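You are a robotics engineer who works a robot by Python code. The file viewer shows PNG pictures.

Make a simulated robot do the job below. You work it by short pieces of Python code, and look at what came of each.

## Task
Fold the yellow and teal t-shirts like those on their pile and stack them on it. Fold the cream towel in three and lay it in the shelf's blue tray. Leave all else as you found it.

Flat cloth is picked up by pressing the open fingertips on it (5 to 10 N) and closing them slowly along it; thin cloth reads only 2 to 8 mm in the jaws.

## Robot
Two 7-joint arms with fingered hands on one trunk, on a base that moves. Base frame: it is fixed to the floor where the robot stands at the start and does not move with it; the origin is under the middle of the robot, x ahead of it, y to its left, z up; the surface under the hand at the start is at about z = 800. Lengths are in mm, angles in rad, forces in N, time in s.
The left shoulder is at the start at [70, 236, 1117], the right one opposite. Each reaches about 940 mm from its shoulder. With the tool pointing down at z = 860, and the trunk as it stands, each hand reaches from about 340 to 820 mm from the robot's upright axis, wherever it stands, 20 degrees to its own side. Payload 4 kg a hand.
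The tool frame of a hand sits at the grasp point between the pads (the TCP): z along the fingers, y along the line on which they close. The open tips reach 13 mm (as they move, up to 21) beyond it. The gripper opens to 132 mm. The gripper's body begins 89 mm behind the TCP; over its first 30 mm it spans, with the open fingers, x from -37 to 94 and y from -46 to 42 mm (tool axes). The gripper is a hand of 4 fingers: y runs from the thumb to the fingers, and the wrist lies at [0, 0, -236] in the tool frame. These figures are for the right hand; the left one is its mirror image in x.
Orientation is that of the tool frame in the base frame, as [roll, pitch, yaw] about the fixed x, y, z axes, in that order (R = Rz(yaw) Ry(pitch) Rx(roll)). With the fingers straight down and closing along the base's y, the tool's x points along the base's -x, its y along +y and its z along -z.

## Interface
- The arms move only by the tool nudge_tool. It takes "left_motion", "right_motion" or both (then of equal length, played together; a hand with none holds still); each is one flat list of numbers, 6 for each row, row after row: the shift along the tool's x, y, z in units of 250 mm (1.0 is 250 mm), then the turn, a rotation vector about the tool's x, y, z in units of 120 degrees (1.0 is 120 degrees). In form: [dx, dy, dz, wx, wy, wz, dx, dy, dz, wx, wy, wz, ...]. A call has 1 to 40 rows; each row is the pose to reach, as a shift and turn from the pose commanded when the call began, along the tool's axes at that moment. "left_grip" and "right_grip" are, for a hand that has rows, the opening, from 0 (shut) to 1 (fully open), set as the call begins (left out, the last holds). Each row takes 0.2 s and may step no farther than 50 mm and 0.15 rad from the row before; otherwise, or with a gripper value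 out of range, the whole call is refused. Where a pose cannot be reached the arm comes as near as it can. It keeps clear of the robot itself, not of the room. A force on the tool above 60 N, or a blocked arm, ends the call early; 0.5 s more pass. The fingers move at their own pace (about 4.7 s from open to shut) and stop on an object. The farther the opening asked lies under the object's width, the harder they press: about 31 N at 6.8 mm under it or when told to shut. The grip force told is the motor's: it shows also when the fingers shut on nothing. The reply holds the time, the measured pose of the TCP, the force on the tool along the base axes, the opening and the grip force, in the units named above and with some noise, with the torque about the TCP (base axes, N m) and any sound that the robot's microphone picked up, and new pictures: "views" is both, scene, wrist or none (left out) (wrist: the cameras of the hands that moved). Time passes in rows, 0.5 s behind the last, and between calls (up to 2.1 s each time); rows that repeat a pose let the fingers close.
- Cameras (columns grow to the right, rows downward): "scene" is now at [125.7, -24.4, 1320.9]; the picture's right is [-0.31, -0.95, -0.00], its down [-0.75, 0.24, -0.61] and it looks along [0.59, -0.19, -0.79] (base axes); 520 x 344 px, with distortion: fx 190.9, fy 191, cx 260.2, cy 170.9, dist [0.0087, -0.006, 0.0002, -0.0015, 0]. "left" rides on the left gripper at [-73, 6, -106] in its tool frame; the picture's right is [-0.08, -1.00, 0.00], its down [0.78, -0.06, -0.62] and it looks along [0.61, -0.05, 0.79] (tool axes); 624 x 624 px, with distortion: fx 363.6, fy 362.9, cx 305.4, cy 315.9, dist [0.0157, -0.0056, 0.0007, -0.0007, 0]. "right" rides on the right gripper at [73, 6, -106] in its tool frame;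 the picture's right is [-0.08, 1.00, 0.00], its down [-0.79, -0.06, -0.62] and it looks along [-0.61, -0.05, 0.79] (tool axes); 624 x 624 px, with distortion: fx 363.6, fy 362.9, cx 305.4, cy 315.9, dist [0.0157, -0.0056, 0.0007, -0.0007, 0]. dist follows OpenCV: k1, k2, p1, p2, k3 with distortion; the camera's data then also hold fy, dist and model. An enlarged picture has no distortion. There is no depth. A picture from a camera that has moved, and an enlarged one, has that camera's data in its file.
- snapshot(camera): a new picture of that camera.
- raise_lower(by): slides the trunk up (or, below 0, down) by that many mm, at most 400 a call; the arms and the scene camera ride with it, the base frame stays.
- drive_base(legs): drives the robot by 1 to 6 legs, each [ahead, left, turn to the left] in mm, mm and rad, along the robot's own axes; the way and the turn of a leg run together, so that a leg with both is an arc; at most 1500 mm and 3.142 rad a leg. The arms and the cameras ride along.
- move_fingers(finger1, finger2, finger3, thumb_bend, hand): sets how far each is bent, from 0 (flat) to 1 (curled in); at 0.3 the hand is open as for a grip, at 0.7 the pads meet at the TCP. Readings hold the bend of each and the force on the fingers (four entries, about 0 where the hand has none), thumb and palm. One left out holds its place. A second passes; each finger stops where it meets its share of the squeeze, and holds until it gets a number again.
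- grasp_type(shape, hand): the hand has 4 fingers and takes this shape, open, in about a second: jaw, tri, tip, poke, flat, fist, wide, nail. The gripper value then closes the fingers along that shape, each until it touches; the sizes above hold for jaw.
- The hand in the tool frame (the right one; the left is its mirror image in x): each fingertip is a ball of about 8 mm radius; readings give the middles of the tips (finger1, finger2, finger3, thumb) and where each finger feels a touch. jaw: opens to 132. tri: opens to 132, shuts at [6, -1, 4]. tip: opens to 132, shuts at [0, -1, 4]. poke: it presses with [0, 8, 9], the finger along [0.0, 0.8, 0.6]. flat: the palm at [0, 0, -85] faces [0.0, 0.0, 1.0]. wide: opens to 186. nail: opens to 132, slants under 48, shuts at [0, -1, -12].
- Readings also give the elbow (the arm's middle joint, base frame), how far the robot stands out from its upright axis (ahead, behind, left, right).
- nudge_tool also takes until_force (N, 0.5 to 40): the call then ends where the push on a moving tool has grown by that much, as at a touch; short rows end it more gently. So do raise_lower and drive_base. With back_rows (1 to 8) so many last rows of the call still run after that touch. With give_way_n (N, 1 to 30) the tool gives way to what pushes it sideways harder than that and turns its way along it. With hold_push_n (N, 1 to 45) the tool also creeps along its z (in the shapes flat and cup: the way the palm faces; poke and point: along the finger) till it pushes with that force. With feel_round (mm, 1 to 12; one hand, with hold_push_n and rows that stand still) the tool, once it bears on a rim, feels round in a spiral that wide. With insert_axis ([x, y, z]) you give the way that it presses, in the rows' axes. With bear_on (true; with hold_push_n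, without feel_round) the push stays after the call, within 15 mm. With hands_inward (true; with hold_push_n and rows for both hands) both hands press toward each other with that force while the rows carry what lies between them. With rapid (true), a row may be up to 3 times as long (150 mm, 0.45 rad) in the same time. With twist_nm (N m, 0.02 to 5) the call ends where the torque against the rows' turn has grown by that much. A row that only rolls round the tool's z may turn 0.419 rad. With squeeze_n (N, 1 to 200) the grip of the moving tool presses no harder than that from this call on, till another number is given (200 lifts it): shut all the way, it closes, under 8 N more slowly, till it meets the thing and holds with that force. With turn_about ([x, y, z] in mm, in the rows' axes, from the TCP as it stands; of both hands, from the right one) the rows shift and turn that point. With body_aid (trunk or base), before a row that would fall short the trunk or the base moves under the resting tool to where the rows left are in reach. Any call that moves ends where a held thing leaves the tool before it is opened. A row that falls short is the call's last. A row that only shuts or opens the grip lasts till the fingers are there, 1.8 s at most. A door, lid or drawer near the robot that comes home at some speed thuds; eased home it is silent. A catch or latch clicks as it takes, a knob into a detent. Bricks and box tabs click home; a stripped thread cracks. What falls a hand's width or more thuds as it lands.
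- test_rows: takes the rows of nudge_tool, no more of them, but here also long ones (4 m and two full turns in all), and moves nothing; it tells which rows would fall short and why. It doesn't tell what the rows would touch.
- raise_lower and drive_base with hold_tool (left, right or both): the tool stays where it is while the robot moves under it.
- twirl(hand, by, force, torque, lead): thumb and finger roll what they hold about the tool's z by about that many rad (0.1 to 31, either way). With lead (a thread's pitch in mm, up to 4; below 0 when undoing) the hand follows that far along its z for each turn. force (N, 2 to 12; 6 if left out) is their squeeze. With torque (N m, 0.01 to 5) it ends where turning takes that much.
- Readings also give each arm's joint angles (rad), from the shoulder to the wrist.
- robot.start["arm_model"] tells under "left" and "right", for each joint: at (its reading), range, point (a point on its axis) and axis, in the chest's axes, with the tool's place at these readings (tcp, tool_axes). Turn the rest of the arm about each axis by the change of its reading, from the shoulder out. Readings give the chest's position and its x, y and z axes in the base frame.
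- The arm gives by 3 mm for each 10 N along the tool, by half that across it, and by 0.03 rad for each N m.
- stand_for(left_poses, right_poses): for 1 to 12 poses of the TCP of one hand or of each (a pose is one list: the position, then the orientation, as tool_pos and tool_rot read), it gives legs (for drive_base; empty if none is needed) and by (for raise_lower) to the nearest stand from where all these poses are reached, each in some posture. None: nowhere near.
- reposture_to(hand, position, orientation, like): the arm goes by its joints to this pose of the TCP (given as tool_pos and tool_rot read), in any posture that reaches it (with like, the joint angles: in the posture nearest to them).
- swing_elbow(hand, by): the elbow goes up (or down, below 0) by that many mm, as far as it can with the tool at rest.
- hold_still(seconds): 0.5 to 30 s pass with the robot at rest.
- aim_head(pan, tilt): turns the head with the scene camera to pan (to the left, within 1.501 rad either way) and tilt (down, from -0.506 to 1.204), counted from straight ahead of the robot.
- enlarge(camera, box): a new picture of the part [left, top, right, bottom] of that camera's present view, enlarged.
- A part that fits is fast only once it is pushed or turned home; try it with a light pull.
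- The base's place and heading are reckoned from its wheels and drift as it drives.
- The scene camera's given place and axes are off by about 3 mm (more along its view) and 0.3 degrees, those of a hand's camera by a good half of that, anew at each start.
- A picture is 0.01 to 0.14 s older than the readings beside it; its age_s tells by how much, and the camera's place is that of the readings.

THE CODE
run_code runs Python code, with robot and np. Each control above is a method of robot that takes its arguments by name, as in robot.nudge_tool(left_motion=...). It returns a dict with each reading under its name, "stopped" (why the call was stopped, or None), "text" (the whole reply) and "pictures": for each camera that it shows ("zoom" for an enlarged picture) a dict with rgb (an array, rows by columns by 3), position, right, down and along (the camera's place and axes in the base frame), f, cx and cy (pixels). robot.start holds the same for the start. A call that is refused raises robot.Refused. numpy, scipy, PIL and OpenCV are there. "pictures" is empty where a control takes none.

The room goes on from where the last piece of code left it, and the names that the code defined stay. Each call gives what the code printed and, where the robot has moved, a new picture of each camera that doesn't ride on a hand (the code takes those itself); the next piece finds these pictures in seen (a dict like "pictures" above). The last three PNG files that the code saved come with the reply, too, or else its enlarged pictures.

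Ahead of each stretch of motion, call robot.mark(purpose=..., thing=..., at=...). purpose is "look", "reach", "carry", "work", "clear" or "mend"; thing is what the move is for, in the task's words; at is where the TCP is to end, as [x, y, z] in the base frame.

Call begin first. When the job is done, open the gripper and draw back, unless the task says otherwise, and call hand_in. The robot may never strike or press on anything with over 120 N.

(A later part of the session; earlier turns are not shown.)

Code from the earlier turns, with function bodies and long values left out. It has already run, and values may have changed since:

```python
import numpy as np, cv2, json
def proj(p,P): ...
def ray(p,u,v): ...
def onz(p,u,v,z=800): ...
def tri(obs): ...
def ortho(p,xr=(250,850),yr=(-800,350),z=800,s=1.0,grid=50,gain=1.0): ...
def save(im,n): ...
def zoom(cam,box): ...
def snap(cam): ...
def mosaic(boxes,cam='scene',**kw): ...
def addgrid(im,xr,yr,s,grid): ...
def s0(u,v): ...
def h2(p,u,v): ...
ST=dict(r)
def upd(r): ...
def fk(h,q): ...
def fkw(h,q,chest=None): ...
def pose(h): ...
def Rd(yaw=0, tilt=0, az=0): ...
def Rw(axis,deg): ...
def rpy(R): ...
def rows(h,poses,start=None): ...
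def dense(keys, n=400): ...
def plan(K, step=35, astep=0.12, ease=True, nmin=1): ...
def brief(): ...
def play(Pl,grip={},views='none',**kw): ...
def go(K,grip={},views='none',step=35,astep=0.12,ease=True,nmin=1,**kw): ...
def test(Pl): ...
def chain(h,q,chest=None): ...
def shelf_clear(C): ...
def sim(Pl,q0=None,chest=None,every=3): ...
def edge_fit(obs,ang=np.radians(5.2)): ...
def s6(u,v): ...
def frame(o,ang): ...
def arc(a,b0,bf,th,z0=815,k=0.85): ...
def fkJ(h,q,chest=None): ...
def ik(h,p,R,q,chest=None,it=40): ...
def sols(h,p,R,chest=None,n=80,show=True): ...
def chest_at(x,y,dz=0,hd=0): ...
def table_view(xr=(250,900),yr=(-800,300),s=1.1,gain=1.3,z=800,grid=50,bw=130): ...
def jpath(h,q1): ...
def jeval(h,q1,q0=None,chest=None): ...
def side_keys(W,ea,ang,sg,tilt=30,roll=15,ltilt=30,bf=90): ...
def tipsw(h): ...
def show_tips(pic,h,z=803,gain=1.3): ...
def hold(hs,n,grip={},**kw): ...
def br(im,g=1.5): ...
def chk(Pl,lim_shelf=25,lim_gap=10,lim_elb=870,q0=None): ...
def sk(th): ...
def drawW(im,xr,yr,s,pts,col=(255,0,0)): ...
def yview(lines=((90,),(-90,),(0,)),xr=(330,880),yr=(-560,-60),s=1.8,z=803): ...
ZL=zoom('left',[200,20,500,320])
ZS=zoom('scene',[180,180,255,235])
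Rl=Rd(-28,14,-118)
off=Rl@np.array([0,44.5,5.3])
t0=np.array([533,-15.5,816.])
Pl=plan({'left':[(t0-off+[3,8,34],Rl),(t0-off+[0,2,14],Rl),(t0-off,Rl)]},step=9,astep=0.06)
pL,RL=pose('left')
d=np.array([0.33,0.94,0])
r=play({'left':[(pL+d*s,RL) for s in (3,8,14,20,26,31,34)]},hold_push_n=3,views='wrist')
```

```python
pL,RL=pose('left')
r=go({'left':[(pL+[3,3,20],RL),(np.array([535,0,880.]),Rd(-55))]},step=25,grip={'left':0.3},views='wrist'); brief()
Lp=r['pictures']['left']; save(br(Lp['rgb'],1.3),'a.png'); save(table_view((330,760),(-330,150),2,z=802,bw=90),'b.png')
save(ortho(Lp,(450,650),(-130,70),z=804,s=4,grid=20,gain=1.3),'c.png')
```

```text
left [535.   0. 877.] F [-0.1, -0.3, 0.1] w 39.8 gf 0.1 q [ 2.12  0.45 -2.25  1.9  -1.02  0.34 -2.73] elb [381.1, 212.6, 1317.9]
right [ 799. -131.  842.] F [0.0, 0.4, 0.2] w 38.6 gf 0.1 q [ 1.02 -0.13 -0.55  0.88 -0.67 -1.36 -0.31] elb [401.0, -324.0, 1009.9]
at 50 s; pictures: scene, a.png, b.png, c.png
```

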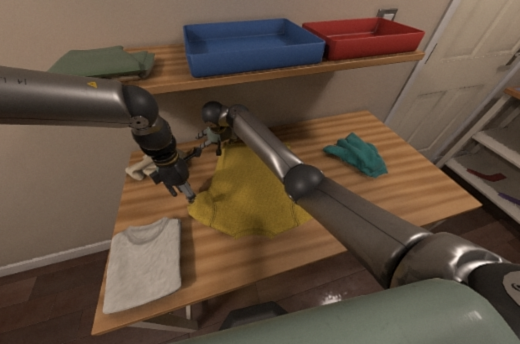

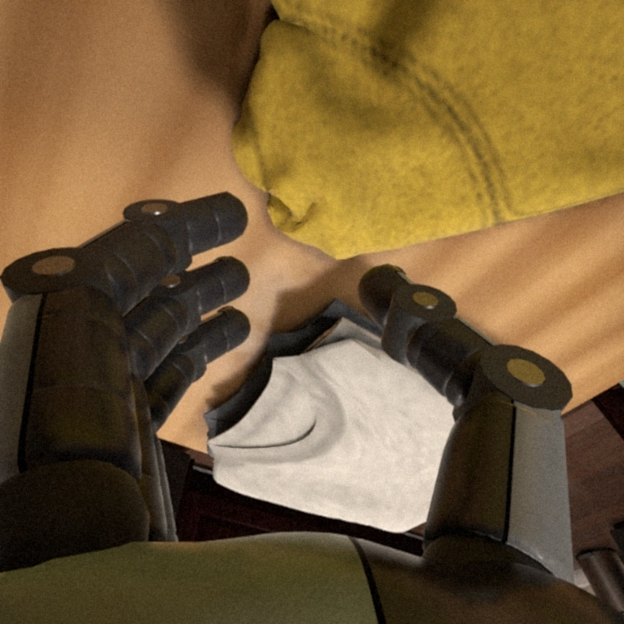

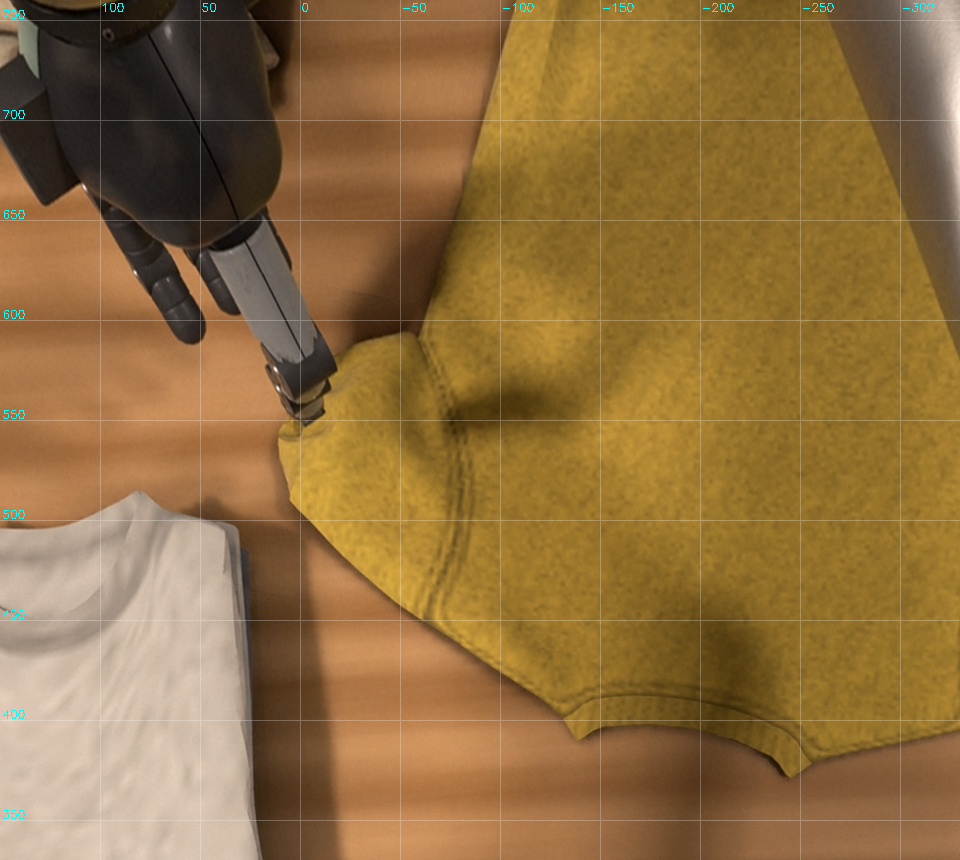

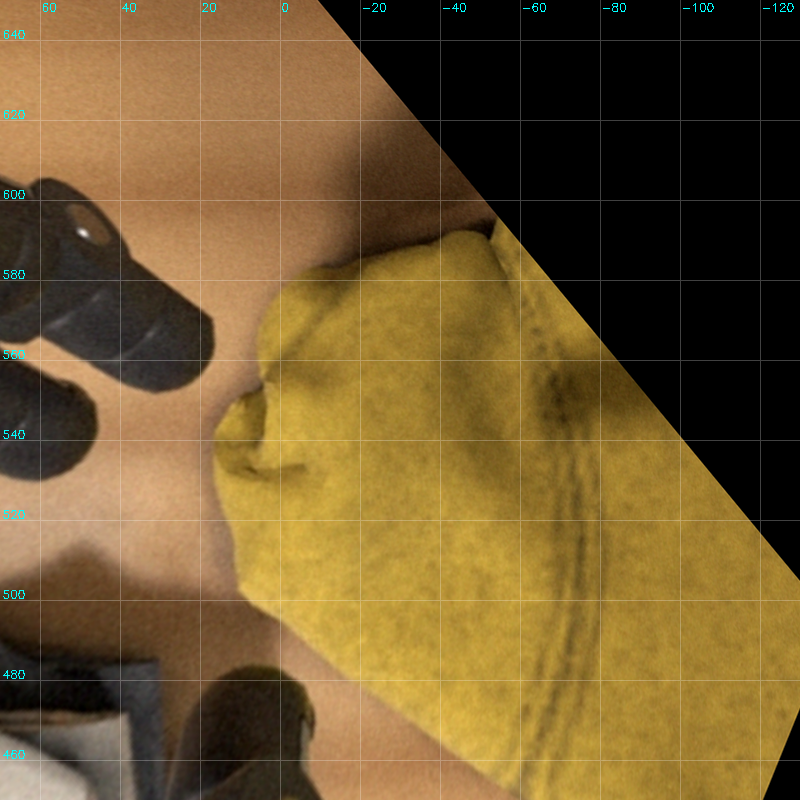

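```python
robot.mark(purpose='reach',thing='yellow t-shirt, left sleeve and left hem corner',at=[782,-121,816])
r=upd(robot.drive_base(legs=[[62,55,0]],hold_tool='both')); print(r['stopped'],r['robot x, y, heading']); brief()
upd(robot.grasp_type(shape='tip',hand='left'))
W,AB,ea,eb=frame((381,-192),-10.2)
Rr=Rd(-100,24,80); Rl=Rd(-80)
K={'left':[(np.array([535,-3,862.]),Rd(-72)),(np.array([535,-5,840.]),Rl)],'right':[(np.array([780,-130,850.]),Rd(-55,22,40)),(np.array([778,-124,836.]),Rr)]}
Pl=plan(K,step=25,astep=0.13); sim(Pl,every=4); chk(Pl)
```

```text
None [86.3, -93.7, 0.001]
left [535.   1. 878.] F [-0.2, -0.2, 0.0] w 39.8 gf 0.0 q [ 2.12  0.38 -2.15  2.07 -1.02  0.27 -2.48] elb [450.1, 243.1, 1325.1]
right [ 799. -130.  842.] F [0.0, 0.4, 0.0] w 38.6 gf 0.0 q [ 0.75 -0.09 -0.33  1.33 -0.89 -1.61 -0.27] elb [414.1, -291.0, 934.0]
0 gap 108 | l err 0 shelf 46 elb [ 453.  243. 1323.] q [ 2.1  0.4 -2.2  2.1 -1.   0.3 -2.5] | r err 0 shelf 59 elb [ 414. -285.  935.] q [ 0.7 -0.1 -0.3  1.3 -0.9 -1.6 -0.3]
4 gap 135 | l err 0 shelf 48 elb [ 456.  237. 1322.] q [ 2.1  0.4 -2.2  2.  -1.   0.3 -2.6] | r err 0 shelf 43 elb [ 402. -247.  931.] q [ 0.7 -0.2 -0.1  1.3 -0.7 -1.7 -0.1]
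8 gap 129 | l err 0 shelf 50 elb [ 458.  232. 1320.] q [ 2.1  0.3 -2.2  2.  -1.   0.3 -2.8] | r err 0 shelf 42 elb [ 392. -223.  932.] q [ 0.7 -0.3  0.1  1.4 -0.5 -1.8 -0. ]
12 gap 121 | l err 0 shelf 52 elb [ 463.  228. 1314.] q [ 2.1  0.3 -2.2  2.  -0.9  0.2 -2.9] | r err 0 shelf 46 elb [ 406. -217.  949.] q [ 0.8 -0.3  0.2  1.3 -0.2 -1.8  0.1]
16 gap 119 | l err 0 shelf 54 elb [ 465.  223. 1312.] q [ 2.1  0.3 -2.2  2.  -0.9  0.2 -2.9] | r err 0 shelf 60 elb [ 413. -214.  959.] q [ 0.8 -0.4  0.2  1.2  0.  -1.8  0.2]
n 17 {'gap': 108, 'shelf': 41, 'elb': 931, 'err': 0} OK
at 54 s; pictures: scene
```

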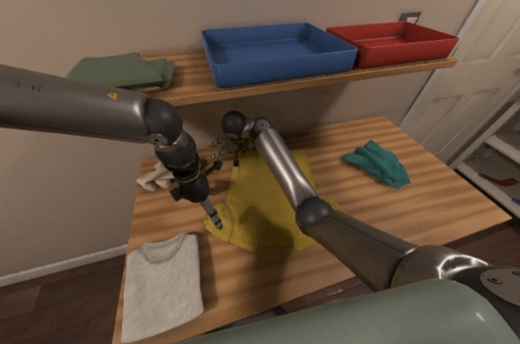

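```python
def Rt2(yaw,fw,side,ang):
    # lean the fingers by fw toward +a and by side toward +b
    t=np.hypot(fw,side); return Rd(yaw,t,ang+np.degrees(np.arctan2(side,fw)))
def fold_keys(side0):
    Lk=[];Rk=[]
    for f,fl,fr in [(0,0,0),(0.12,0,0),(0.3,0,0),(0.5,0,0),(0.7,0,0),(0.88,0,0),(1,0,0)]:
        tri_=1-abs(2*f-1); hgt=min(tri_,0.86)
        Lk.append((W(118,211-233*f,816+8*f+112*hgt),Rt2(-80+10*f,0,-26*f,-10)))
        Rk.append((W(382,150-119*f,816+6*f+56*hgt),Rt2(-100,30*min(1,2*f),side0+(12-side0)*f,-10)))
    return Lk,Rk
print(AB(782,-121))
for side0 in (0,10,18):
    Rr=Rt2(-100,0,side0,-10); Lk,Rk=fold_keys(side0)
    K={'left':[(np.array([535,-3,862.]),Rd(-72)),(np.array([535,-5,840.]),Rl)]+Lk,'right':[(np.array([780,-130,845.]),Rt2(-55,14,side0/2,-10)),(np.array([778,-124,832.]),Rr)]+Rk}
    Pl=plan(K,step=25,astep=0.13); print('side',side0); sim(Pl,every=4); chk(Pl)
```

```text
(382.08942223297555, 140.88886903396906)
side 0
0 gap 105 | l err 0 shelf 46 elb [ 453.  243. 1323.] q [ 2.1  0.4 -2.2  2.1 -1.   0.3 -2.5] | r err 0 shelf 60 elb [ 415. -286.  936.] q [ 0.7 -0.1 -0.3  1.3 -0.9 -1.6 -0.2]
4 gap 115 | l err 0 shelf 48 elb [ 456.  237. 1321.] q [ 2.1  0.3 -2.2  2.  -1.   0.3 -2.7] | r err 0 shelf 45 elb [ 415. -260.  942.] q [ 0.8 -0.2 -0.2  1.3 -0.6 -1.8 -0. ]
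8 gap 109 | l err 0 shelf 51 elb [ 460.  231. 1318.] q [ 2.1  0.3 -2.2  2.  -1.   0.2 -2.8] | r err 0 shelf 36 elb [ 425. -246.  958.] q [ 0.8 -0.2 -0.2  1.2 -0.4 -1.9  0.2]
12 gap 103 | l err 0 shelf 53 elb [ 464.  226. 1311.] q [ 2.1  0.3 -2.2  2.  -0.9  0.2 -2.9] | r err 0 shelf 41 elb [ 440. -237.  983.] q [ 0.9 -0.3 -0.2  1.  -0.2 -1.9  0.5]
16 gap 85 | l err 0 shelf 57 elb [ 467.  217. 1311.] q [ 2.1  0.3 -2.2  2.  -0.9  0.2 -2.8] | r err 0 shelf 47 elb [ 425. -244.  959.] q [ 0.8 -0.2 -0.2  1.1 -0.1 -1.8  0.6]
20 gap 49 | l err 0 shelf 54 elb [ 457.  213. 1332.] q [ 2.1  0.3 -2.   2.  -0.9  0.3 -2.7] | r err 0 shelf 36 elb [ 380. -291.  901.] q [ 0.6 -0.1 -0.3  1.6 -0.1 -1.7  0.6]
24 gap 19 | l err 0 shelf 73 elb [ 485.  181. 1283.] q [ 2.   0.2 -2.   1.9 -0.7  0.2 -2.6] | r err 0 shelf 65 elb [ 342. -302.  872.] q [ 0.5 -0.1 -0.2  1.7 -0.2 -1.6  0.6]
28 gap 3 | l err 0 shelf 58 elb [ 500.  155. 1232.] q [ 1.8  0.1 -2.   1.9 -0.6  0.1 -2.6] | r err 0 shelf 90 elb [ 320. -293.  861.] q [ 0.4 -0.1 -0.1  1.7 -0.2 -1.6  0.5]
n 29 {'gap': 3, 'shelf': 36, 'elb': 861, 'err': 0} NOT OK left hand would fall short: row 23, 24, 25, 26, 27, 28, 29 (row 23: the arm would meet the other arm; short by 25.0 mm and 0.052 rad; the last pose is in reach with the trunk moved by 50.0 mm; with body_aid the robot looks for a place from which the rows are in reach)
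side 10
0 gap 106 | l err 0 shelf 46 elb [ 453.  243. 1323.] q [ 2.1  0.4 -2.2  2.1 -1.   0.3 -2.5] | r err 0 shelf 60 elb [ 415. -286.  935.] q [ 0.7 -0.1 -0.3  1.3 -0.9 -1.6 -0.3]
4 gap 122 | l err 0 shelf 48 elb [ 456.  237. 1321.] q [ 2.1  0.3 -2.2  2.  -1.   0.3 -2.7] | r err 0 shelf 44 elb [ 410. -256.  938.] q [ 0.7 -0.2 -0.2  1.3 -0.7 -1.8 -0. ]
8 gap 118 | l err 0 shelf 51 elb [ 459.  231. 1318.] q [ 2.1  0.3 -2.2  2.  -1.   0.2 -2.8] | r err 0 shelf 37 elb [ 415. -240.  948.] q [ 0.8 -0.3 -0.1  1.2 -0.4 -1.8  0.2]
12 gap 115 | l err 0 shelf 53 elb [ 464.  226. 1312.] q [ 2.1  0.3 -2.2  2.  -0.9  0.2 -2.9] | r err 0 shelf 43 elb [ 427. -232.  967.] q [ 0.8 -0.3 -0.   1.1 -0.2 -1.9  0.4]
16 gap 95 | l err 0 shelf 57 elb [ 469.  220. 1306.] q [ 2.   0.3 -2.2  2.  -0.9  0.2 -2.9] | r err 0 shelf 51 elb [ 412. -235.  947.] q [ 0.8 -0.3 -0.1  1.2 -0.1 -1.8  0.5]
20 gap 56 | l err 0 shelf 54 elb [ 459.  216. 1327.] q [ 2.1  0.3 -2.   2.  -0.9  0.3 -2.7] | r err 0 shelf 39 elb [ 368. -273.  894.] q [ 0.6 -0.1 -0.2  1.6 -0.2 -1.7  0.6]
24 gap 21 | l err 0 shelf 72 elb [ 486.  183. 1279.] q [ 1.9  0.2 -2.   1.9 -0.8  0.2 -2.6] | r err 0 shelf 66 elb [ 337. -292.  871.] q [ 0.5 -0.1 -0.1  1.7 -0.2 -1.6  0.5]
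28 gap 4 | l err 0 shelf 57 elb [ 501.  157. 1228.] q [ 1.8  0.1 -2.   1.9 -0.7  0.1 -2.6] | r err 0 shelf 90 elb [ 321. -293.  861.] q [ 0.4 -0.1 -0.1  1.7 -0.2 -1.6  0.5]
n 29 {'gap': 4, 'shelf': 37, 'elb': 861, 'err': 0} NOT OK left hand would fall short: row 24, 25, 26, 27, 28, 29 (row 24: the arm would meet the other arm; short by 15.0 mm and 0.017 rad; the last pose is in reach with the trunk moved by 50.0 mm; with body_aid the robot looks for a place from which the rows are in reach)
side 18
0 gap 106 | l err 0 shelf 46 elb [ 453.  243. 1323.] q [ 2.1  0.4 -2.2  2.1 -1.   0.3 -2.5] | r err 0 shelf 60 elb [ 415. -286.  935.] q [ 0.7 -0.1 -0.3  1.3 -0.9 -1.6 -0.3]
4 gap 126 | l err 0 shelf 48 elb [ 456.  237. 1322.] q [ 2.1  0.3 -2.2  2.  -1.   0.3 -2.7] | r err 0 shelf 45 elb [ 407. -254.  934.] q [ 0.7 -0.2 -0.1  1.3 -0.7 -1.7 -0.1]
8 gap 124 | l err 0 shelf 51 elb [ 459.  232. 1319.] q [ 2.1  0.3 -2.2  2.  -1.   0.2 -2.8] | r err 0 shelf 39 elb [ 406. -235.  941.] q [ 0.7 -0.3 -0.   1.3 -0.5 -1.8  0.1]
12 gap 120 | l err 0 shelf 53 elb [ 463.  227. 1313.] q [ 2.1  0.3 -2.2  2.  -0.9  0.2 -2.9] | r err 0 shelf 46 elb [ 416. -225.  957.] q [ 0.8 -0.3  0.1  1.2 -0.2 -1.8  0.3]
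16 gap 105 | l err 0 shelf 56 elb [ 470.  219. 1303.] q [ 2.   0.3 -2.2  2.  -0.9  0.2 -2.9] | r err 0 shelf 64 elb [ 408. -223.  948.] q [ 0.8 -0.3  0.1  1.2 -0.1 -1.8  0.4]
20 gap 64 | l err 0 shelf 54 elb [ 459.  216. 1328.] q [ 2.1  0.3 -2.1  2.  -0.9  0.3 -2.7] | r err 0 shelf 44 elb [ 366. -248.  900.] q [ 0.6 -0.2 -0.1  1.6 -0.1 -1.7  0.4]
24 gap 25 | l err 0 shelf 69 elb [ 478.  190. 1297.] q [ 2.   0.2 -2.   2.  -0.8  0.3 -2.6] | r err 0 shelf 61 elb [ 337. -281.  872.] q [ 0.5 -0.1 -0.1  1.7 -0.1 -1.6  0.5]
28 gap 2 | l err 0 shelf 59 elb [ 500.  157. 1236.] q [ 1.8  0.1 -2.   1.9 -0.7  0.1 -2.6] | r err 0 shelf 88 elb [ 321. -293.  861.] q [ 0.4 -0.1 -0.1  1.7 -0.1 -1.6  0.4]
29 gap 1 | l err 0 shelf 58 elb [ 501.  155. 1231.] q [ 1.8  0.1 -2.   1.9 -0.6  0.1 -2.6] | r err 0 shelf 90 elb [ 320. -294.  861.] q [ 0.4 -0.1 -0.1  1.7 -0.1 -1.6  0.4]
n 30 {'gap': 1, 'shelf': 39, 'elb': 861, 'err': 0} NOT OK left hand would fall short: row 26, 27, 28, 29, 30 (row 26: the arm would meet the other arm; short by 3.0 mm and 0.0 rad; the last pose is in reach with the trunk moved by 50.0 mm; with body_aid the robot looks for a place from which the rows are in reach)
at 54 s; pictures: scene
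```

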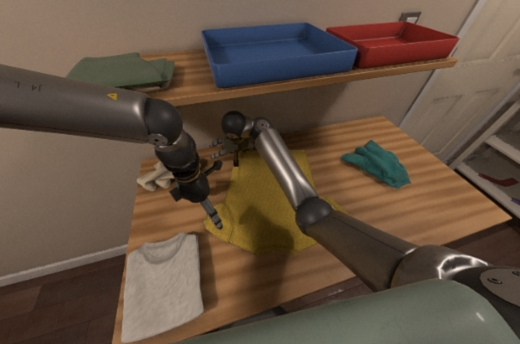

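```python
def metrics(Pl,q0=None,chest=None):
    q={h:np.array((q0 or {}).get(h,ST[h+'_joint angles'])) for h in('left','right')}; n=len(next(iter(Pl.values()))); m=dict(gap=999,shelf=999,elb=9999,err=0)
    for i in range(n):
        for h in Pl:
            q[h],e=ik(h,*Pl[h][i],q[h],chest); m['err']=max(m['err'],e)
        C={h:chain(h,q[h],chest) for h in q}
        m['gap']=min(m['gap'],np.linalg.norm(C['left'][:,None]-C['right'][None],axis=2).min()-90)
        for h in Pl: m['shelf']=min(m['shelf'],shelf_clear(C[h])); m['elb']=min(m['elb'],C[h][9,2])
    return {k:round(float(v)) for k,v in m.items()},q
def fold_keys(side0,fw1,side1,lt,lf=0):
    Lk=[];Rk=[]
    for f in (0,0.12,0.3,0.5,0.7,0.88,1):
        hgt=min(1-abs(2*f-1),0.86)
        Lk.append((W(118,211-233*f,816+8*f+112*hgt),Rt2(-80+20*f,lf*f,-lt*min(1,1.4*f),-10)))
        Rk.append((W(382,145-114*f,816+6*f+56*hgt),Rt2(-100,fw1*min(1,2*f),side0+(side1-side0)*min(1,1.4*f),-10)))
    return Lk,Rk
for fw1,side1,lt in [(20,-10,30),(20,-20,30),(25,-30,35),(20,0,40),(20,-15,40),(15,25,35)]:
    Rr=Rt2(-100,0,0,-10); Lk,Rk=fold_keys(0,fw1,side1,lt)
    K={'left':[(np.array([535,-3,862.]),Rd(-72)),(np.array([535,-5,840.]),Rl)]+Lk,'right':[(np.array([780,-130,845.]),Rt2(-55,14,0,-10)),(np.array([778,-124,832.]),Rr)]+Rk}
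    Pl=plan(K,step=25,astep=0.13); print(fw1,side1,lt); chk(Pl); m,q=metrics(Pl); print('   ',np.round(chain('right',q['right'])[9]),np.round(q['right'],1),np.round(q['left'],1))
```

```text
20 -10 30
n 29 {'gap': 11, 'shelf': 23, 'elb': 910, 'err': 0} NOT OK left hand would fall short: row 25, 26, 27, 28, 29 (row 25: the arm would meet the other arm; short by 21.0 mm and 0.017 rad; the last pose is in reach with the trunk moved by 50.0 mm; with body_aid the robot looks for a place from which the rows are in reach)
    [ 393. -329.  910.] [ 0.7  0.  -0.4  1.5 -0.2 -1.8  0.7] [ 1.8  0.2 -2.   1.9 -0.6  0.1 -2.5]
20 -20 30
n 29 {'gap': 7, 'shelf': 27, 'elb': 931, 'err': 0} NOT OK left hand would fall short: row 24, 25, 26, 27, 28, 29 (row 24: the arm would meet the other arm; short by 21.0 mm and 0.052 rad; the last pose is in reach with the trunk moved by 50.0 mm; with body_aid the robot looks for a place from which the rows are in reach)
    [ 415. -335.  931.] [ 0.7  0.1 -0.6  1.4 -0.1 -1.9  0.7] [ 1.8  0.2 -2.   1.9 -0.6  0.1 -2.5]
25 -30 35
n 29 {'gap': 8, 'shelf': 36, 'elb': 936, 'err': 0} NOT OK left hand would fall short: row 23, 24, 25, 26, 27, 28, 29 (row 23: the arm would meet the other arm; short by 3.0 mm and 0.017 rad; the last pose is in reach with the trunk moved by 50.0 mm; with body_aid the robot looks for a place from which the rows are in reach)
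    [ 429. -343.  948.] [ 0.8  0.1 -0.8  1.3 -0.1 -1.9  0.9] [ 1.7  0.2 -2.   1.9 -0.5  0.1 -2.5]
20 0 40
n 29 {'gap': 26, 'shelf': 22, 'elb': 892, 'err': 0} NOT OK left hand would fall short: row 29 (row 29: the arm would meet the other arm; short by 4.0 mm and 0.0 rad; the last pose is in reach with the trunk moved by 50.0 mm; with body_aid the robot looks for a place from which the rows are in reach)
    [ 372. -311.  892.] [ 0.6 -0.  -0.2  1.5 -0.2 -1.8  0.6] [ 1.7  0.3 -2.   1.9 -0.4  0.1 -2.6]
20 -15 40
n 29 {'gap': 27, 'shelf': 25, 'elb': 920, 'err': 0} NOT OK left hand would fall short: row 26, 27, 28, 29 (row 26: the arm would meet the other arm; short by 18.0 mm and 0.017 rad; the last pose is in reach with the trunk moved by 50.0 mm; with body_aid the robot looks for a place from which the rows are in reach)
    [ 404. -334.  920.] [ 0.7  0.1 -0.5  1.4 -0.1 -1.9  0.7] [ 1.7  0.3 -2.   1.9 -0.4  0.1 -2.6]
15 25 35
n 29 {'gap': 1, 'shelf': 25, 'elb': 904, 'err': 0} NOT OK left hand would fall short: row 24 (row 24: the arm would meet the other arm; short by 20.0 mm and 0.052 rad; the last pose is in reach with the trunk moved by 50.0 mm; with body_aid the robot looks for a place from which the rows are in reach)
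    [ 362. -225.  904.] [ 0.6 -0.3  0.3  1.6 -0.1 -1.8  0.1] [ 1.7  0.2 -2.   1.9 -0.5  0.1 -2.5]
at 54 s; pictures: scene
```

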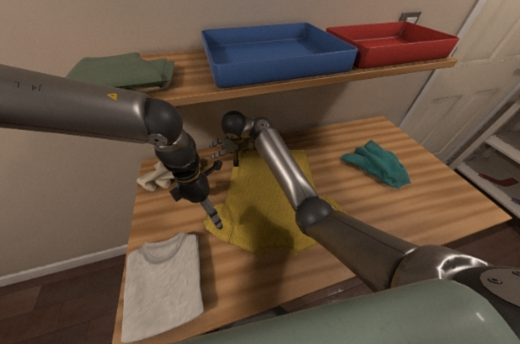

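```python
def keyL(f): return (W(118,211-233*f,816+8*f+112*min(1-abs(2*f-1),0.86)),Rt2(-80+25*f,0,-20*f,-10))
def keyR(f): return (W(382,145-114*f,816+6*f+56*min(1-abs(2*f-1),0.86)),Rt2(-100+10*f,30*min(1,2.5*f),8,-10))
Rr=Rt2(-100,0,8,-10)
K={'left':[(np.array([535,-3,862.]),Rd(-72)),(np.array([535,-5,840.]),Rl)]+[keyL(f) for f in(0,.15,.3,.43)],'right':[(np.array([780,-130,845.]),Rt2(-55,14,4,-10)),(np.array([778,-124,832.]),Rr)]+[keyR(f) for f in(0,.15,.3,.43)]}
Pl=plan(K,step=25,astep=0.13); chk(Pl); m,q=metrics(Pl)
for dx,dy in [(-20,-110),(-10,-160)]:
    qq=dict(q)
    for s in np.linspace(0,1,8):
        ch=(np.array(ST['chest position'])+[dx*s,dy*s,0],np.array(ST['chest axes']).T)
        for h in qq: qq[h],e=ik(h,*Pl[h][-1],qq[h],ch)
    sim({'left':[keyL(f) for f in np.linspace(.43,1,7)],'right':[keyR(f) for f in np.linspace(.43,1,7)]},qq,ch,every=2)
```

```text
n 23 {'gap': 52, 'shelf': 36, 'elb': 890, 'err': 0} OK 
0 gap 67 | l err 0 shelf 56 elb [ 405.  185. 1331.] q [ 2.2  0.5 -2.1  2.1 -1.   0.4 -2.8] | r err 0 shelf 43 elb [ 384. -371.  930.] q [ 0.7 -0.2 -0.5  1.4 -0.1 -1.6  0.8]
2 gap 56 | l err 0 shelf 66 elb [ 421.  169. 1317.] q [ 2.1  0.5 -2.1  2.1 -0.9  0.3 -2.7] | r err 0 shelf 47 elb [ 376. -382.  919.] q [ 0.7 -0.1 -0.5  1.4 -0.1 -1.6  0.7]
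4 gap 47 | l err 0 shelf 80 elb [ 446.  147. 1283.] q [ 2.   0.4 -2.1  2.  -0.8  0.2 -2.6] | r err 0 shelf 67 elb [ 364. -395.  906.] q [ 0.6 -0.1 -0.5  1.5 -0.2 -1.6  0.7]
6 gap 39 | l err 0 shelf 86 elb [ 466.  122. 1245.] q [ 1.8  0.3 -2.1  2.  -0.7  0.1 -2.5] | r err 0 shelf 87 elb [ 352. -407.  894.] q [ 0.6 -0.1 -0.4  1.5 -0.2 -1.5  0.7]
0 gap 69 | l err 0 shelf 56 elb [ 389.  177. 1328.] q [ 2.2  0.7 -2.2  2.2 -1.   0.4 -2.9] | r err 0 shelf 43 elb [ 400. -399.  943.] q [ 0.8 -0.2 -0.6  1.3 -0.1 -1.6  0.8]
2 gap 62 | l err 0 shelf 66 elb [ 406.  163. 1317.] q [ 2.2  0.6 -2.2  2.2 -0.9  0.3 -2.7] | r err 0 shelf 47 elb [ 393. -412.  931.] q [ 0.7 -0.2 -0.6  1.4 -0.1 -1.6  0.8]
4 gap 56 | l err 0 shelf 80 elb [ 434.  142. 1286.] q [ 2.   0.6 -2.1  2.1 -0.8  0.2 -2.6] | r err 0 shelf 67 elb [ 382. -428.  916.] q [ 0.7 -0.1 -0.6  1.4 -0.1 -1.6  0.8]
6 gap 50 | l err 0 shelf 86 elb [ 458.  118. 1250.] q [ 1.9  0.5 -2.1  2.1 -0.7  0.1 -2.5] | r err 0 shelf 87 elb [ 371. -443.  903.] q [ 0.6 -0.1 -0.6  1.4 -0.2 -1.5  0.7]
at 54 s; pictures: scene
```

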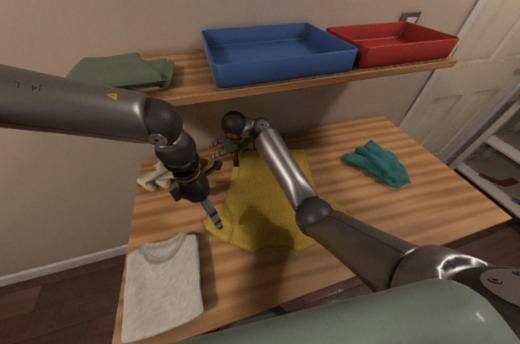

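```python
K={'left':[(np.array([535,-3,858.]),Rd(-72)),(np.array([535,-5,830.]),Rl)],'right':[(np.array([780,-130,845.]),Rt2(-55,14,4,-10)),(np.array([778,-123,830.]),Rr)]}
Pl=plan(K,step=25,astep=0.13)
if chk(Pl):
    r=play(Pl,grip={'left':0.21,'right':0.21},views='wrist'); brief(); print(shelf_clear(chain('right',ST['right_joint angles'])))
def show_tips(pic,h,z=803,gain=1.3):
    im=br(pic['rgb'],gain).copy()
    for t in tipsw(h):
        g=t.copy(); g[2]=z; uv=proj(pic,g)
        if np.isfinite(uv).all(): cv2.circle(im,tuple(int(round(x)) for x in uv),4,(255,0,0),-1)
    return im
save(show_tips(r['pictures']['left'],'left'),'a.png'); save(show_tips(r['pictures']['right'],'right',gain=2.0),'b.png')
print(np.round(tipsw('left')),np.round(tipsw('right')))
```

```text
n 16 {'gap': 105, 'shelf': 36, 'elb': 935, 'err': 0} OK 
left [535.  -5. 830.] F [-0.1, -0.2, 0.1] w 27.7 gf 0.0 q [ 2.04  0.31 -2.23  2.04 -0.93  0.18 -2.9 ] elb [467.1, 225.0, 1303.0]
right [ 778. -123.  830.] F [0.1, 0.5, 0.0] w 28.1 gf 0.1 q [ 0.85 -0.28 -0.03  1.05 -0.1  -1.86  0.5 ] elb [429.0, -231.8, 973.0]
45.852636146389614
[[637. -10. 839.]
 [556.  -1. 825.]
 [631.  36. 842.]
 [512.  -9. 826.]] [[ 882. -119.  844.]
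 [ 800. -127.  825.]
 [ 875. -165.  840.]
 [ 756. -119.  827.]]
at 58 s; pictures: scene, a.png, b.png
```

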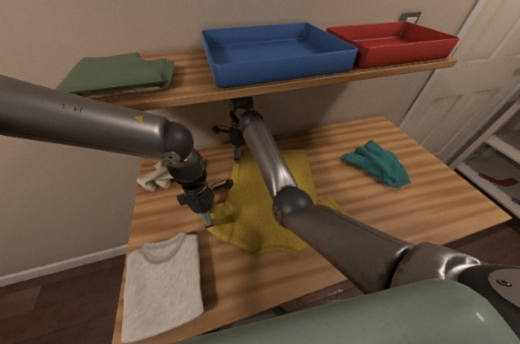

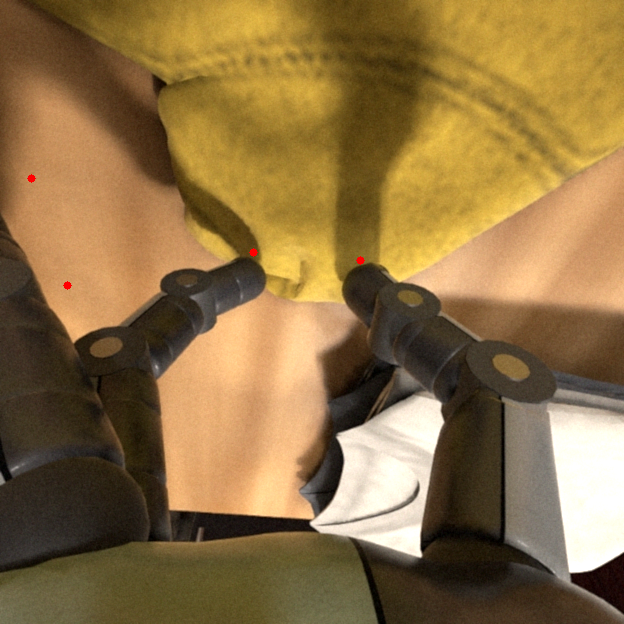

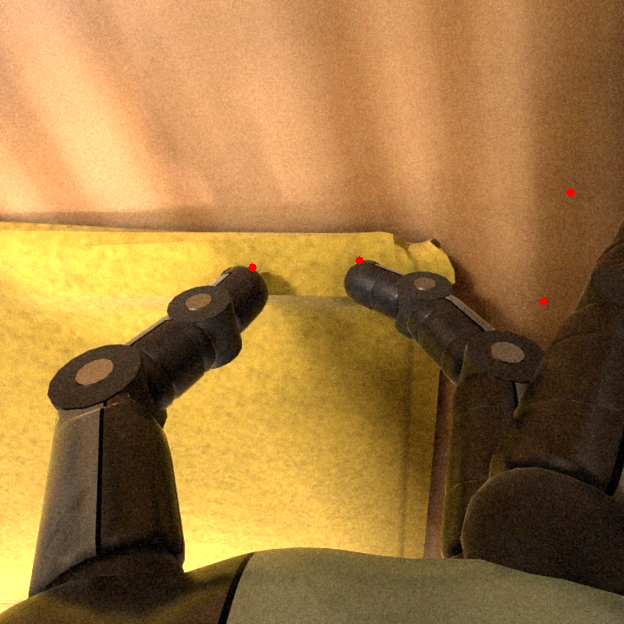

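```python
def pinch(T,force=6,sq=12,views='wrist',nclose=8):
    # T: hand -> (p,R) just over touch
    hs=list(T); go({h:[T[h]] for h in hs},step=10,ease=False)
    for i in range(3):
        r=hold(hs,5 if i==0 else 3,hold_push_n=force)
        if all(ST[h+'_wrist_force'][2]>force*0.6 for h in hs): break
    brief()
    r=hold(hs,nclose,grip={h:0 for h in hs},hold_push_n=force,squeeze_n=sq,views=views); brief()
    for h in hs: print(h,ST[h+'_fingertips'],ST[h+'_bend'])
    return r
r=pinch({'left':(np.array([535,-3,818.]),Rl),'right':(np.array([779,-116.5,818.]),Rr)})
save(br(r['pictures']['left']['rgb'],1.3),'a.png'); save(br(r['pictures']['right']['rgb'],1.6),'b.png')
```

```text
left [535.  -3. 814.] F [0.2, 0.1, 5.4] w 27.7 gf 0.2 q [ 2.    0.31 -2.25  2.02 -0.92  0.16 -2.93] elb [472.1, 222.1, 1291.8]
right [ 780. -116.  814.] F [0.1, -0.1, 7.2] w 26.9 gf 0.0 q [ 0.85 -0.28 -0.04  1.   -0.1  -1.81  0.51] elb [428.0, -231.1, 972.0]
left [535.  -4. 815.] F [0.4, -0.9, 6.9] w 0.4 gf 11.5 q [ 2.    0.31 -2.25  2.01 -0.92  0.16 -2.93] elb [472.1, 222.1, 1291.8]
right [ 779. -116.  815.] F [-0.9, 0.7, 5.3] w 0.0 gf 11.9 q [ 0.85 -0.29 -0.04  1.   -0.1  -1.82  0.51] elb [428.0, -231.1, 972.0]
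left [[-22.6, 89.5, -0.5], [0.2, 8.1, 4.9], [22.6, 78.7, 4.1], [-0.1, -9.9, 3.3]] [0.15, 0.7, 0.26, 0.69]
right [[23.2, 78.1, 4.4], [0.4, 4.9, 6.3], [-22.8, 78.0, 4.0], [0.0, -11.7, 4.0]] [0.26, 0.71, 0.26, 0.69]
at 64 s; pictures: scene, a.png, b.png
```

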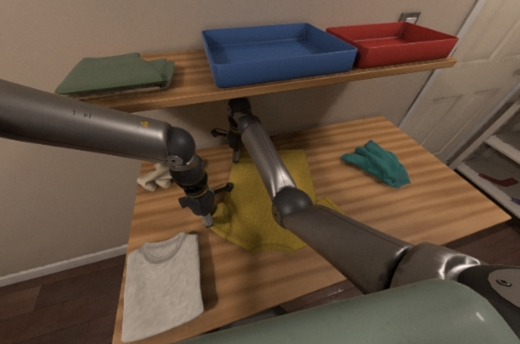

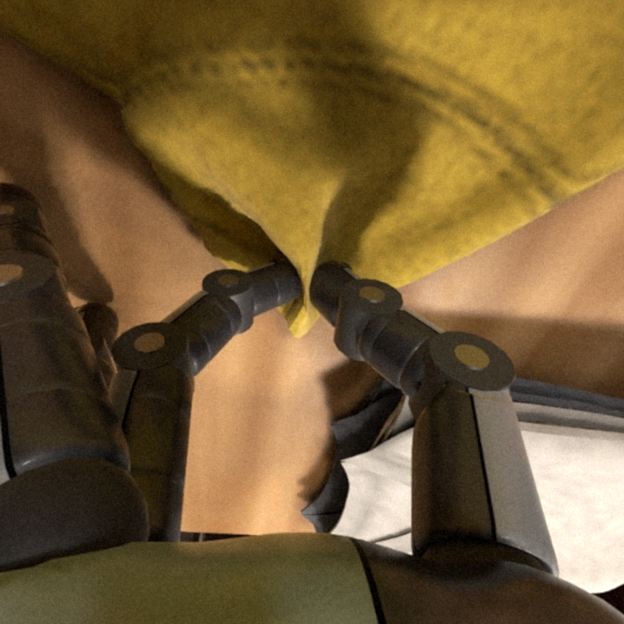

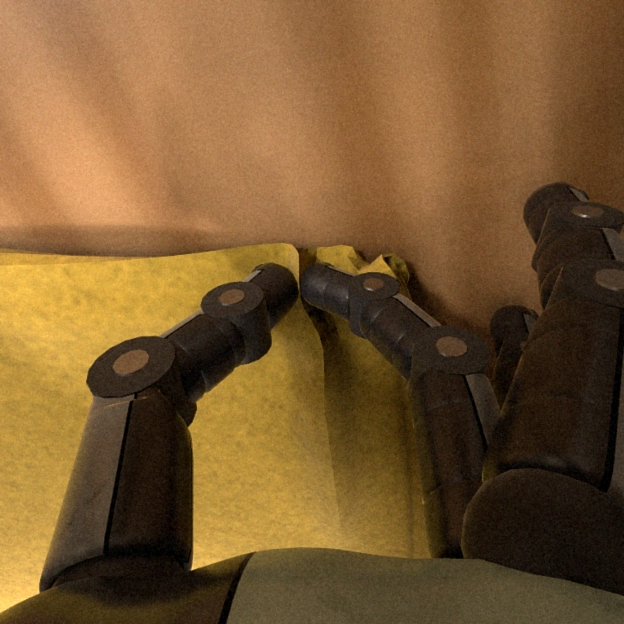

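```python
robot.mark(purpose='work',thing='yellow t-shirt, fold left side in',at=keyL(1)[0].tolist())
print(AB(*pose('left')[0][:2]),AB(*pose('right')[0][:2]))
Pl=plan({'left':[keyL(f) for f in(.08,.2)],'right':[keyR(f) for f in(.08,.2)]},step=18)
if chk(Pl):
    r=play(Pl,views='wrist'); brief()
    save(br(r['pictures']['left']['rgb'],1.3),'a.png'); save(br(r['pictures']['right']['rgb'],1.6),'b.png'); save(table_view((330,900),(-520,100),1.6,z=802,bw=100),'c.png')
```

```text
(118.51632570747644, 212.64820841191994) (377.7691910941225, 145.69985676071332)
n 6 {'gap': 81, 'shelf': 46, 'elb': 924, 'err': 0} OK 
left [526. -51. 860.] F [0.2, -0.3, -0.2] w 0.0 gf 12.3 q [ 2.05  0.29 -2.13  2.03 -0.94  0.24 -2.76] elb [466.2, 214.9, 1311.0]
right [ 778. -140.  836.] F [-0.7, 0.4, 0.0] w 0.0 gf 12.3 q [ 0.67 -0.2  -0.19  1.37 -0.13 -1.77  0.54] elb [393.1, -256.0, 922.1]
at 66 s; pictures: scene, a.png, b.png, c.png
```

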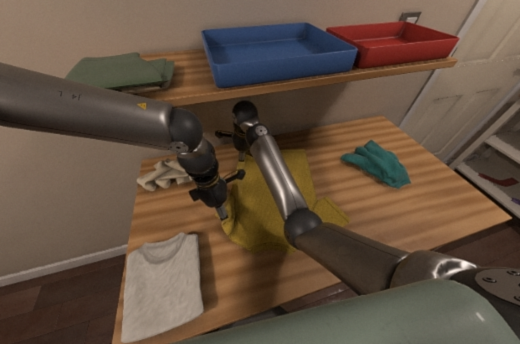

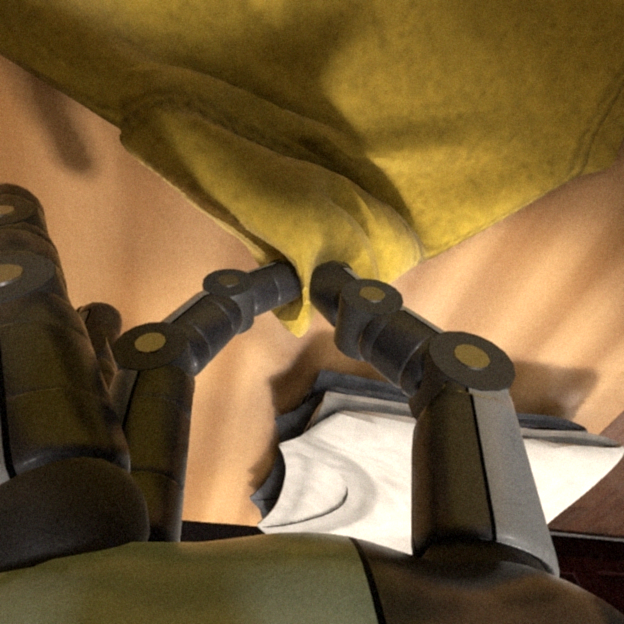

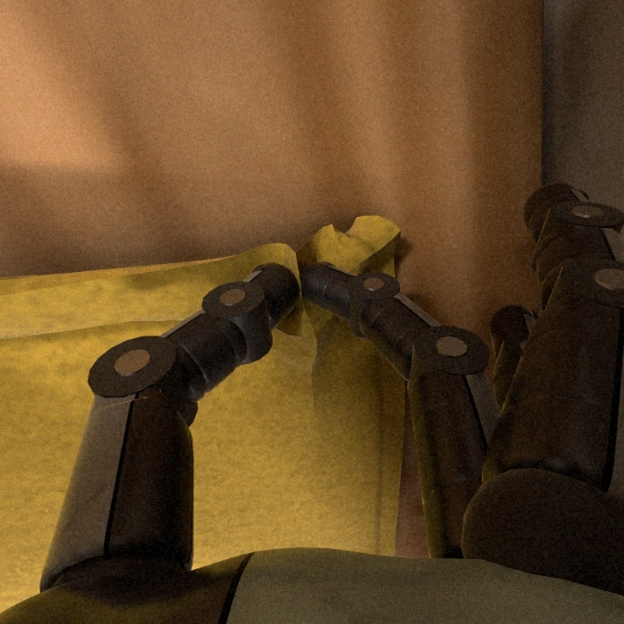

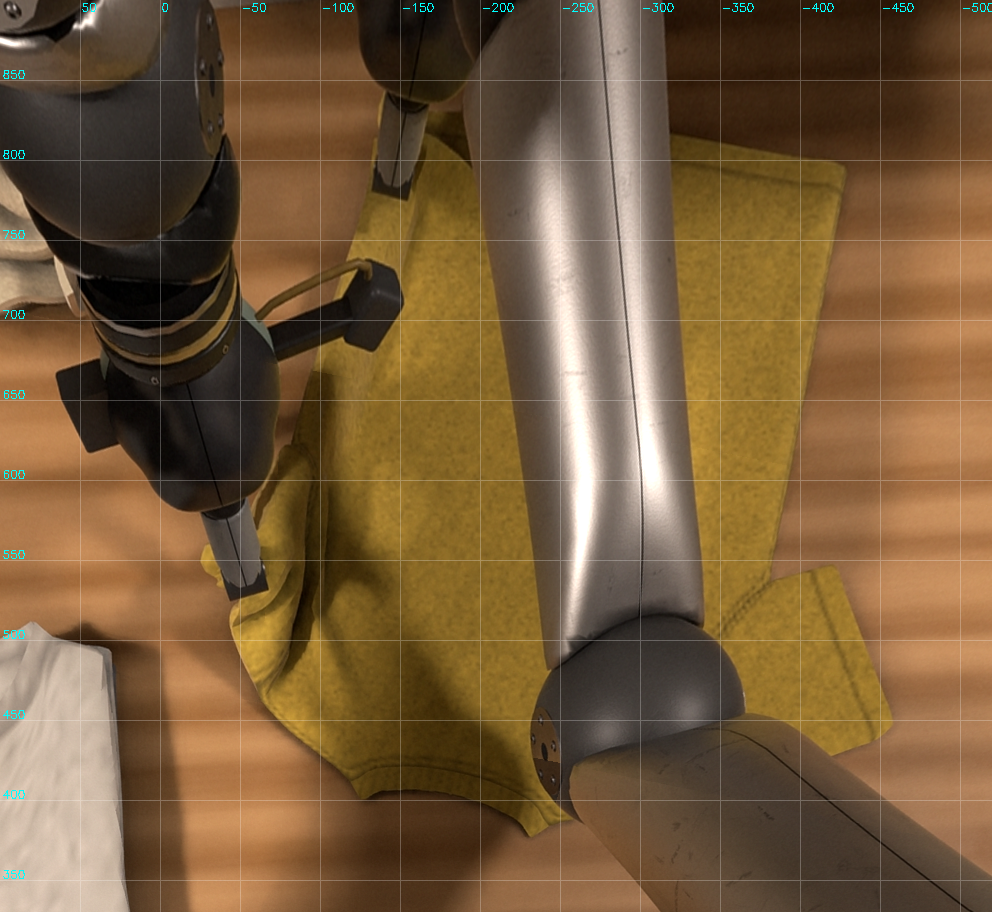

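```python
W,AB,ea,eb=frame((388,-180),-11)
def keyL(f): return (W(114,204-221*f,816+8*f+116*min(1-abs(2*f-1),0.88)),Rt2(-80+25*f,0,-18*f,-10))
def keyR(f): return (W(376,143-109*f,816+6*f+62*min(1-abs(2*f-1),0.88)),Rt2(-100+10*f,30*min(1,2.5*f),8,-10))
Pl=plan({'left':[keyL(f) for f in(.3,.44,.5)],'right':[keyR(f) for f in(.3,.44,.5)]},step=22)
if chk(Pl):
    r=play(Pl); brief()
    r=upd(robot.drive_base(legs=[[-15,-150,0]],hold_tool='both')); print(r['stopped'],r['robot x, y, heading']); brief()
    save(br(snap('left')['rgb'],1.3),'a.png'); save(br(snap('right')['rgb'],1.6),'b.png'); save(yview(xr=(330,900),yr=(-520,100),s=1.6),'c.png')
```

```text
n 7 {'gap': 44, 'shelf': 36, 'elb': 891, 'err': 0} OK 
left [ 517. -110.  922.] F [0.8, -0.4, -0.1] w 0.0 gf 11.9 q [ 2.1   0.27 -1.97  2.   -0.96  0.36 -2.55] elb [458.9, 203.7, 1330.1]
right [ 774. -164.  874.] F [-0.9, 0.7, 0.3] w 0.0 gf 11.9 q [ 0.56 -0.07 -0.3   1.66 -0.16 -1.69  0.56] elb [367.1, -296.1, 891.1]
None [84.1, -98.9, 0.003]
left [ 518. -110.  922.] F [0.6, -0.4, -0.2] w 0.0 gf 11.7 q [ 2.1   0.27 -1.97  2.   -0.96  0.36 -2.55] elb [458.0, 205.1, 1330.2]
right [ 774. -164.  874.] F [-0.9, 0.7, 0.3] w 0.0 gf 12.1 q [ 0.56 -0.07 -0.31  1.66 -0.16 -1.69  0.57] elb [368.2, -296.1, 892.0]
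at 70 s; pictures: scene, a.png, b.png, c.png
```

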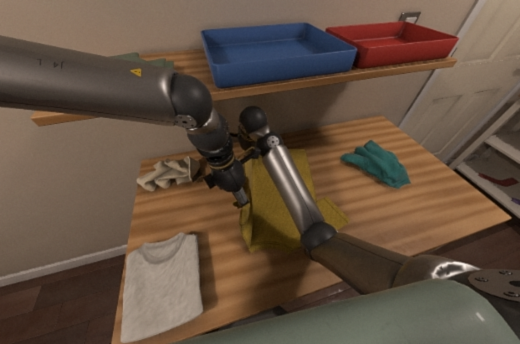

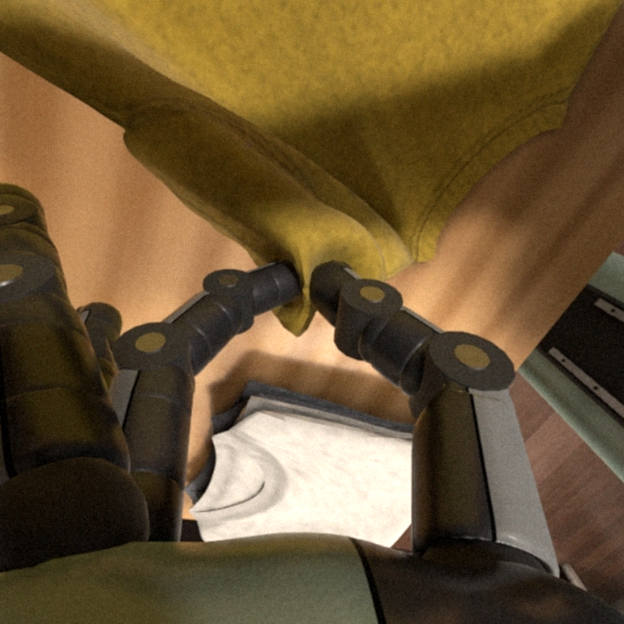

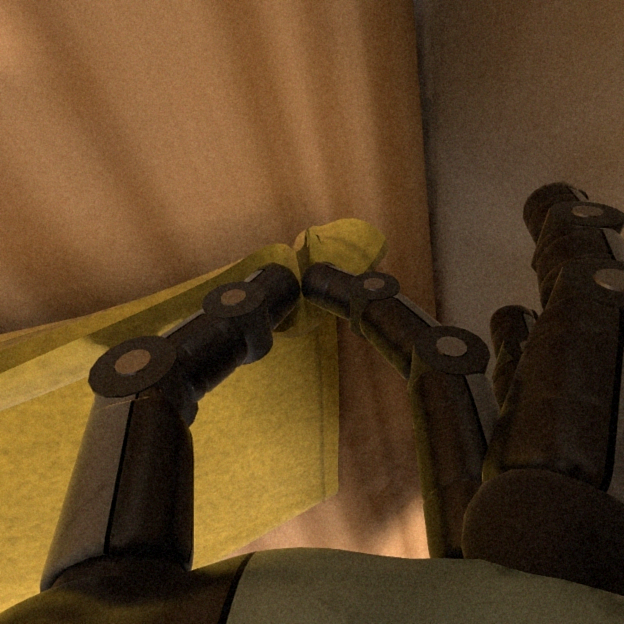

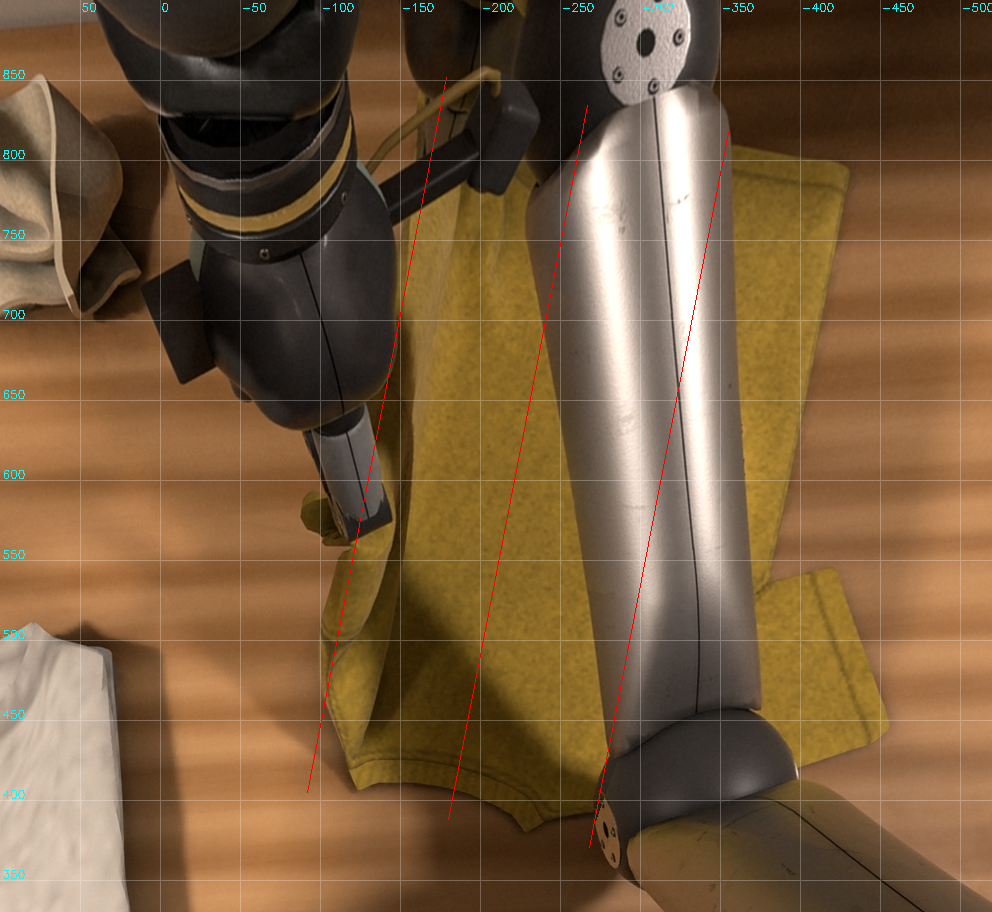

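```python
print(r['text'])
```

```text
t: 69.1
left_tool_pos: [517.7, -109.8, 921.9]
left_tool_rot: [-3.056, 0.132, 1.972]
left_wrist_force: [0.6, -0.4, -0.2]
left_wrist_torque: [0.07, -0.02, 0.02]
left_gripper_width: 0.0
left_finger_force: 11.7
left_shape: tip
left_bend: [0.15, 0.7, 0.27, 0.69]
left_finger forces: [0.0, 0.0, 0.1, 0.0, 0.0, 0.1]
left_fingertips: [[-22.6, 89.5, -0.5], [0.2, 8.1, 4.9], [22.8, 77.7, 3.8], [-0.1, -9.9, 3.3]]
left_joint angles: [2.1, 0.272, -1.972, 2.004, -0.965, 0.358, -2.552]
left_elbow: [458.0, 205.1, 1330.2]
right_tool_pos: [774.3, -164.2, 874.4]
right_tool_rot: [2.609, -0.092, 1.508]
right_wrist_force: [-0.9, 0.7, 0.3]
right_wrist_torque: [-0.07, 0.03, -0.05]
right_gripper_width: 0.0
right_finger_force: 12.1
right_shape: tip
right_bend: [0.26, 0.71, 0.26, 0.7]
right_finger forces: [0.0, 0.1, 0.1, 0.0, 0.0, 0.0]
right_fingertips: [[23.2, 78.1, 4.4], [-0.2, 5.9, 5.7], [-22.8, 78.0, 4.0], [0.0, -10.9, 4.3]]
right_joint angles: [0.565, -0.073, -0.309, 1.655, -0.157, -1.686, 0.567]
right_elbow: [368.2, -296.1, 892.0]
trunk travel left (down, up): [-647.0, 293.0]
robot x, y, heading: [84.1, -98.9, 0.003]
stands out: [770.0, 290.0, 370.0, 300.0]
chest position: [91.3, -96.7, 1167.5]
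chest axes: [[1.0, 0.0015, -0.0037], [-0.0015, 1.0, 0.0003], [0.0037, -0.0003, 1.0]]
head pan, tilt: [-0.201, 0.848]
cut short: leg 1
at 70 s; pictures: none, as the robot has not moved
```

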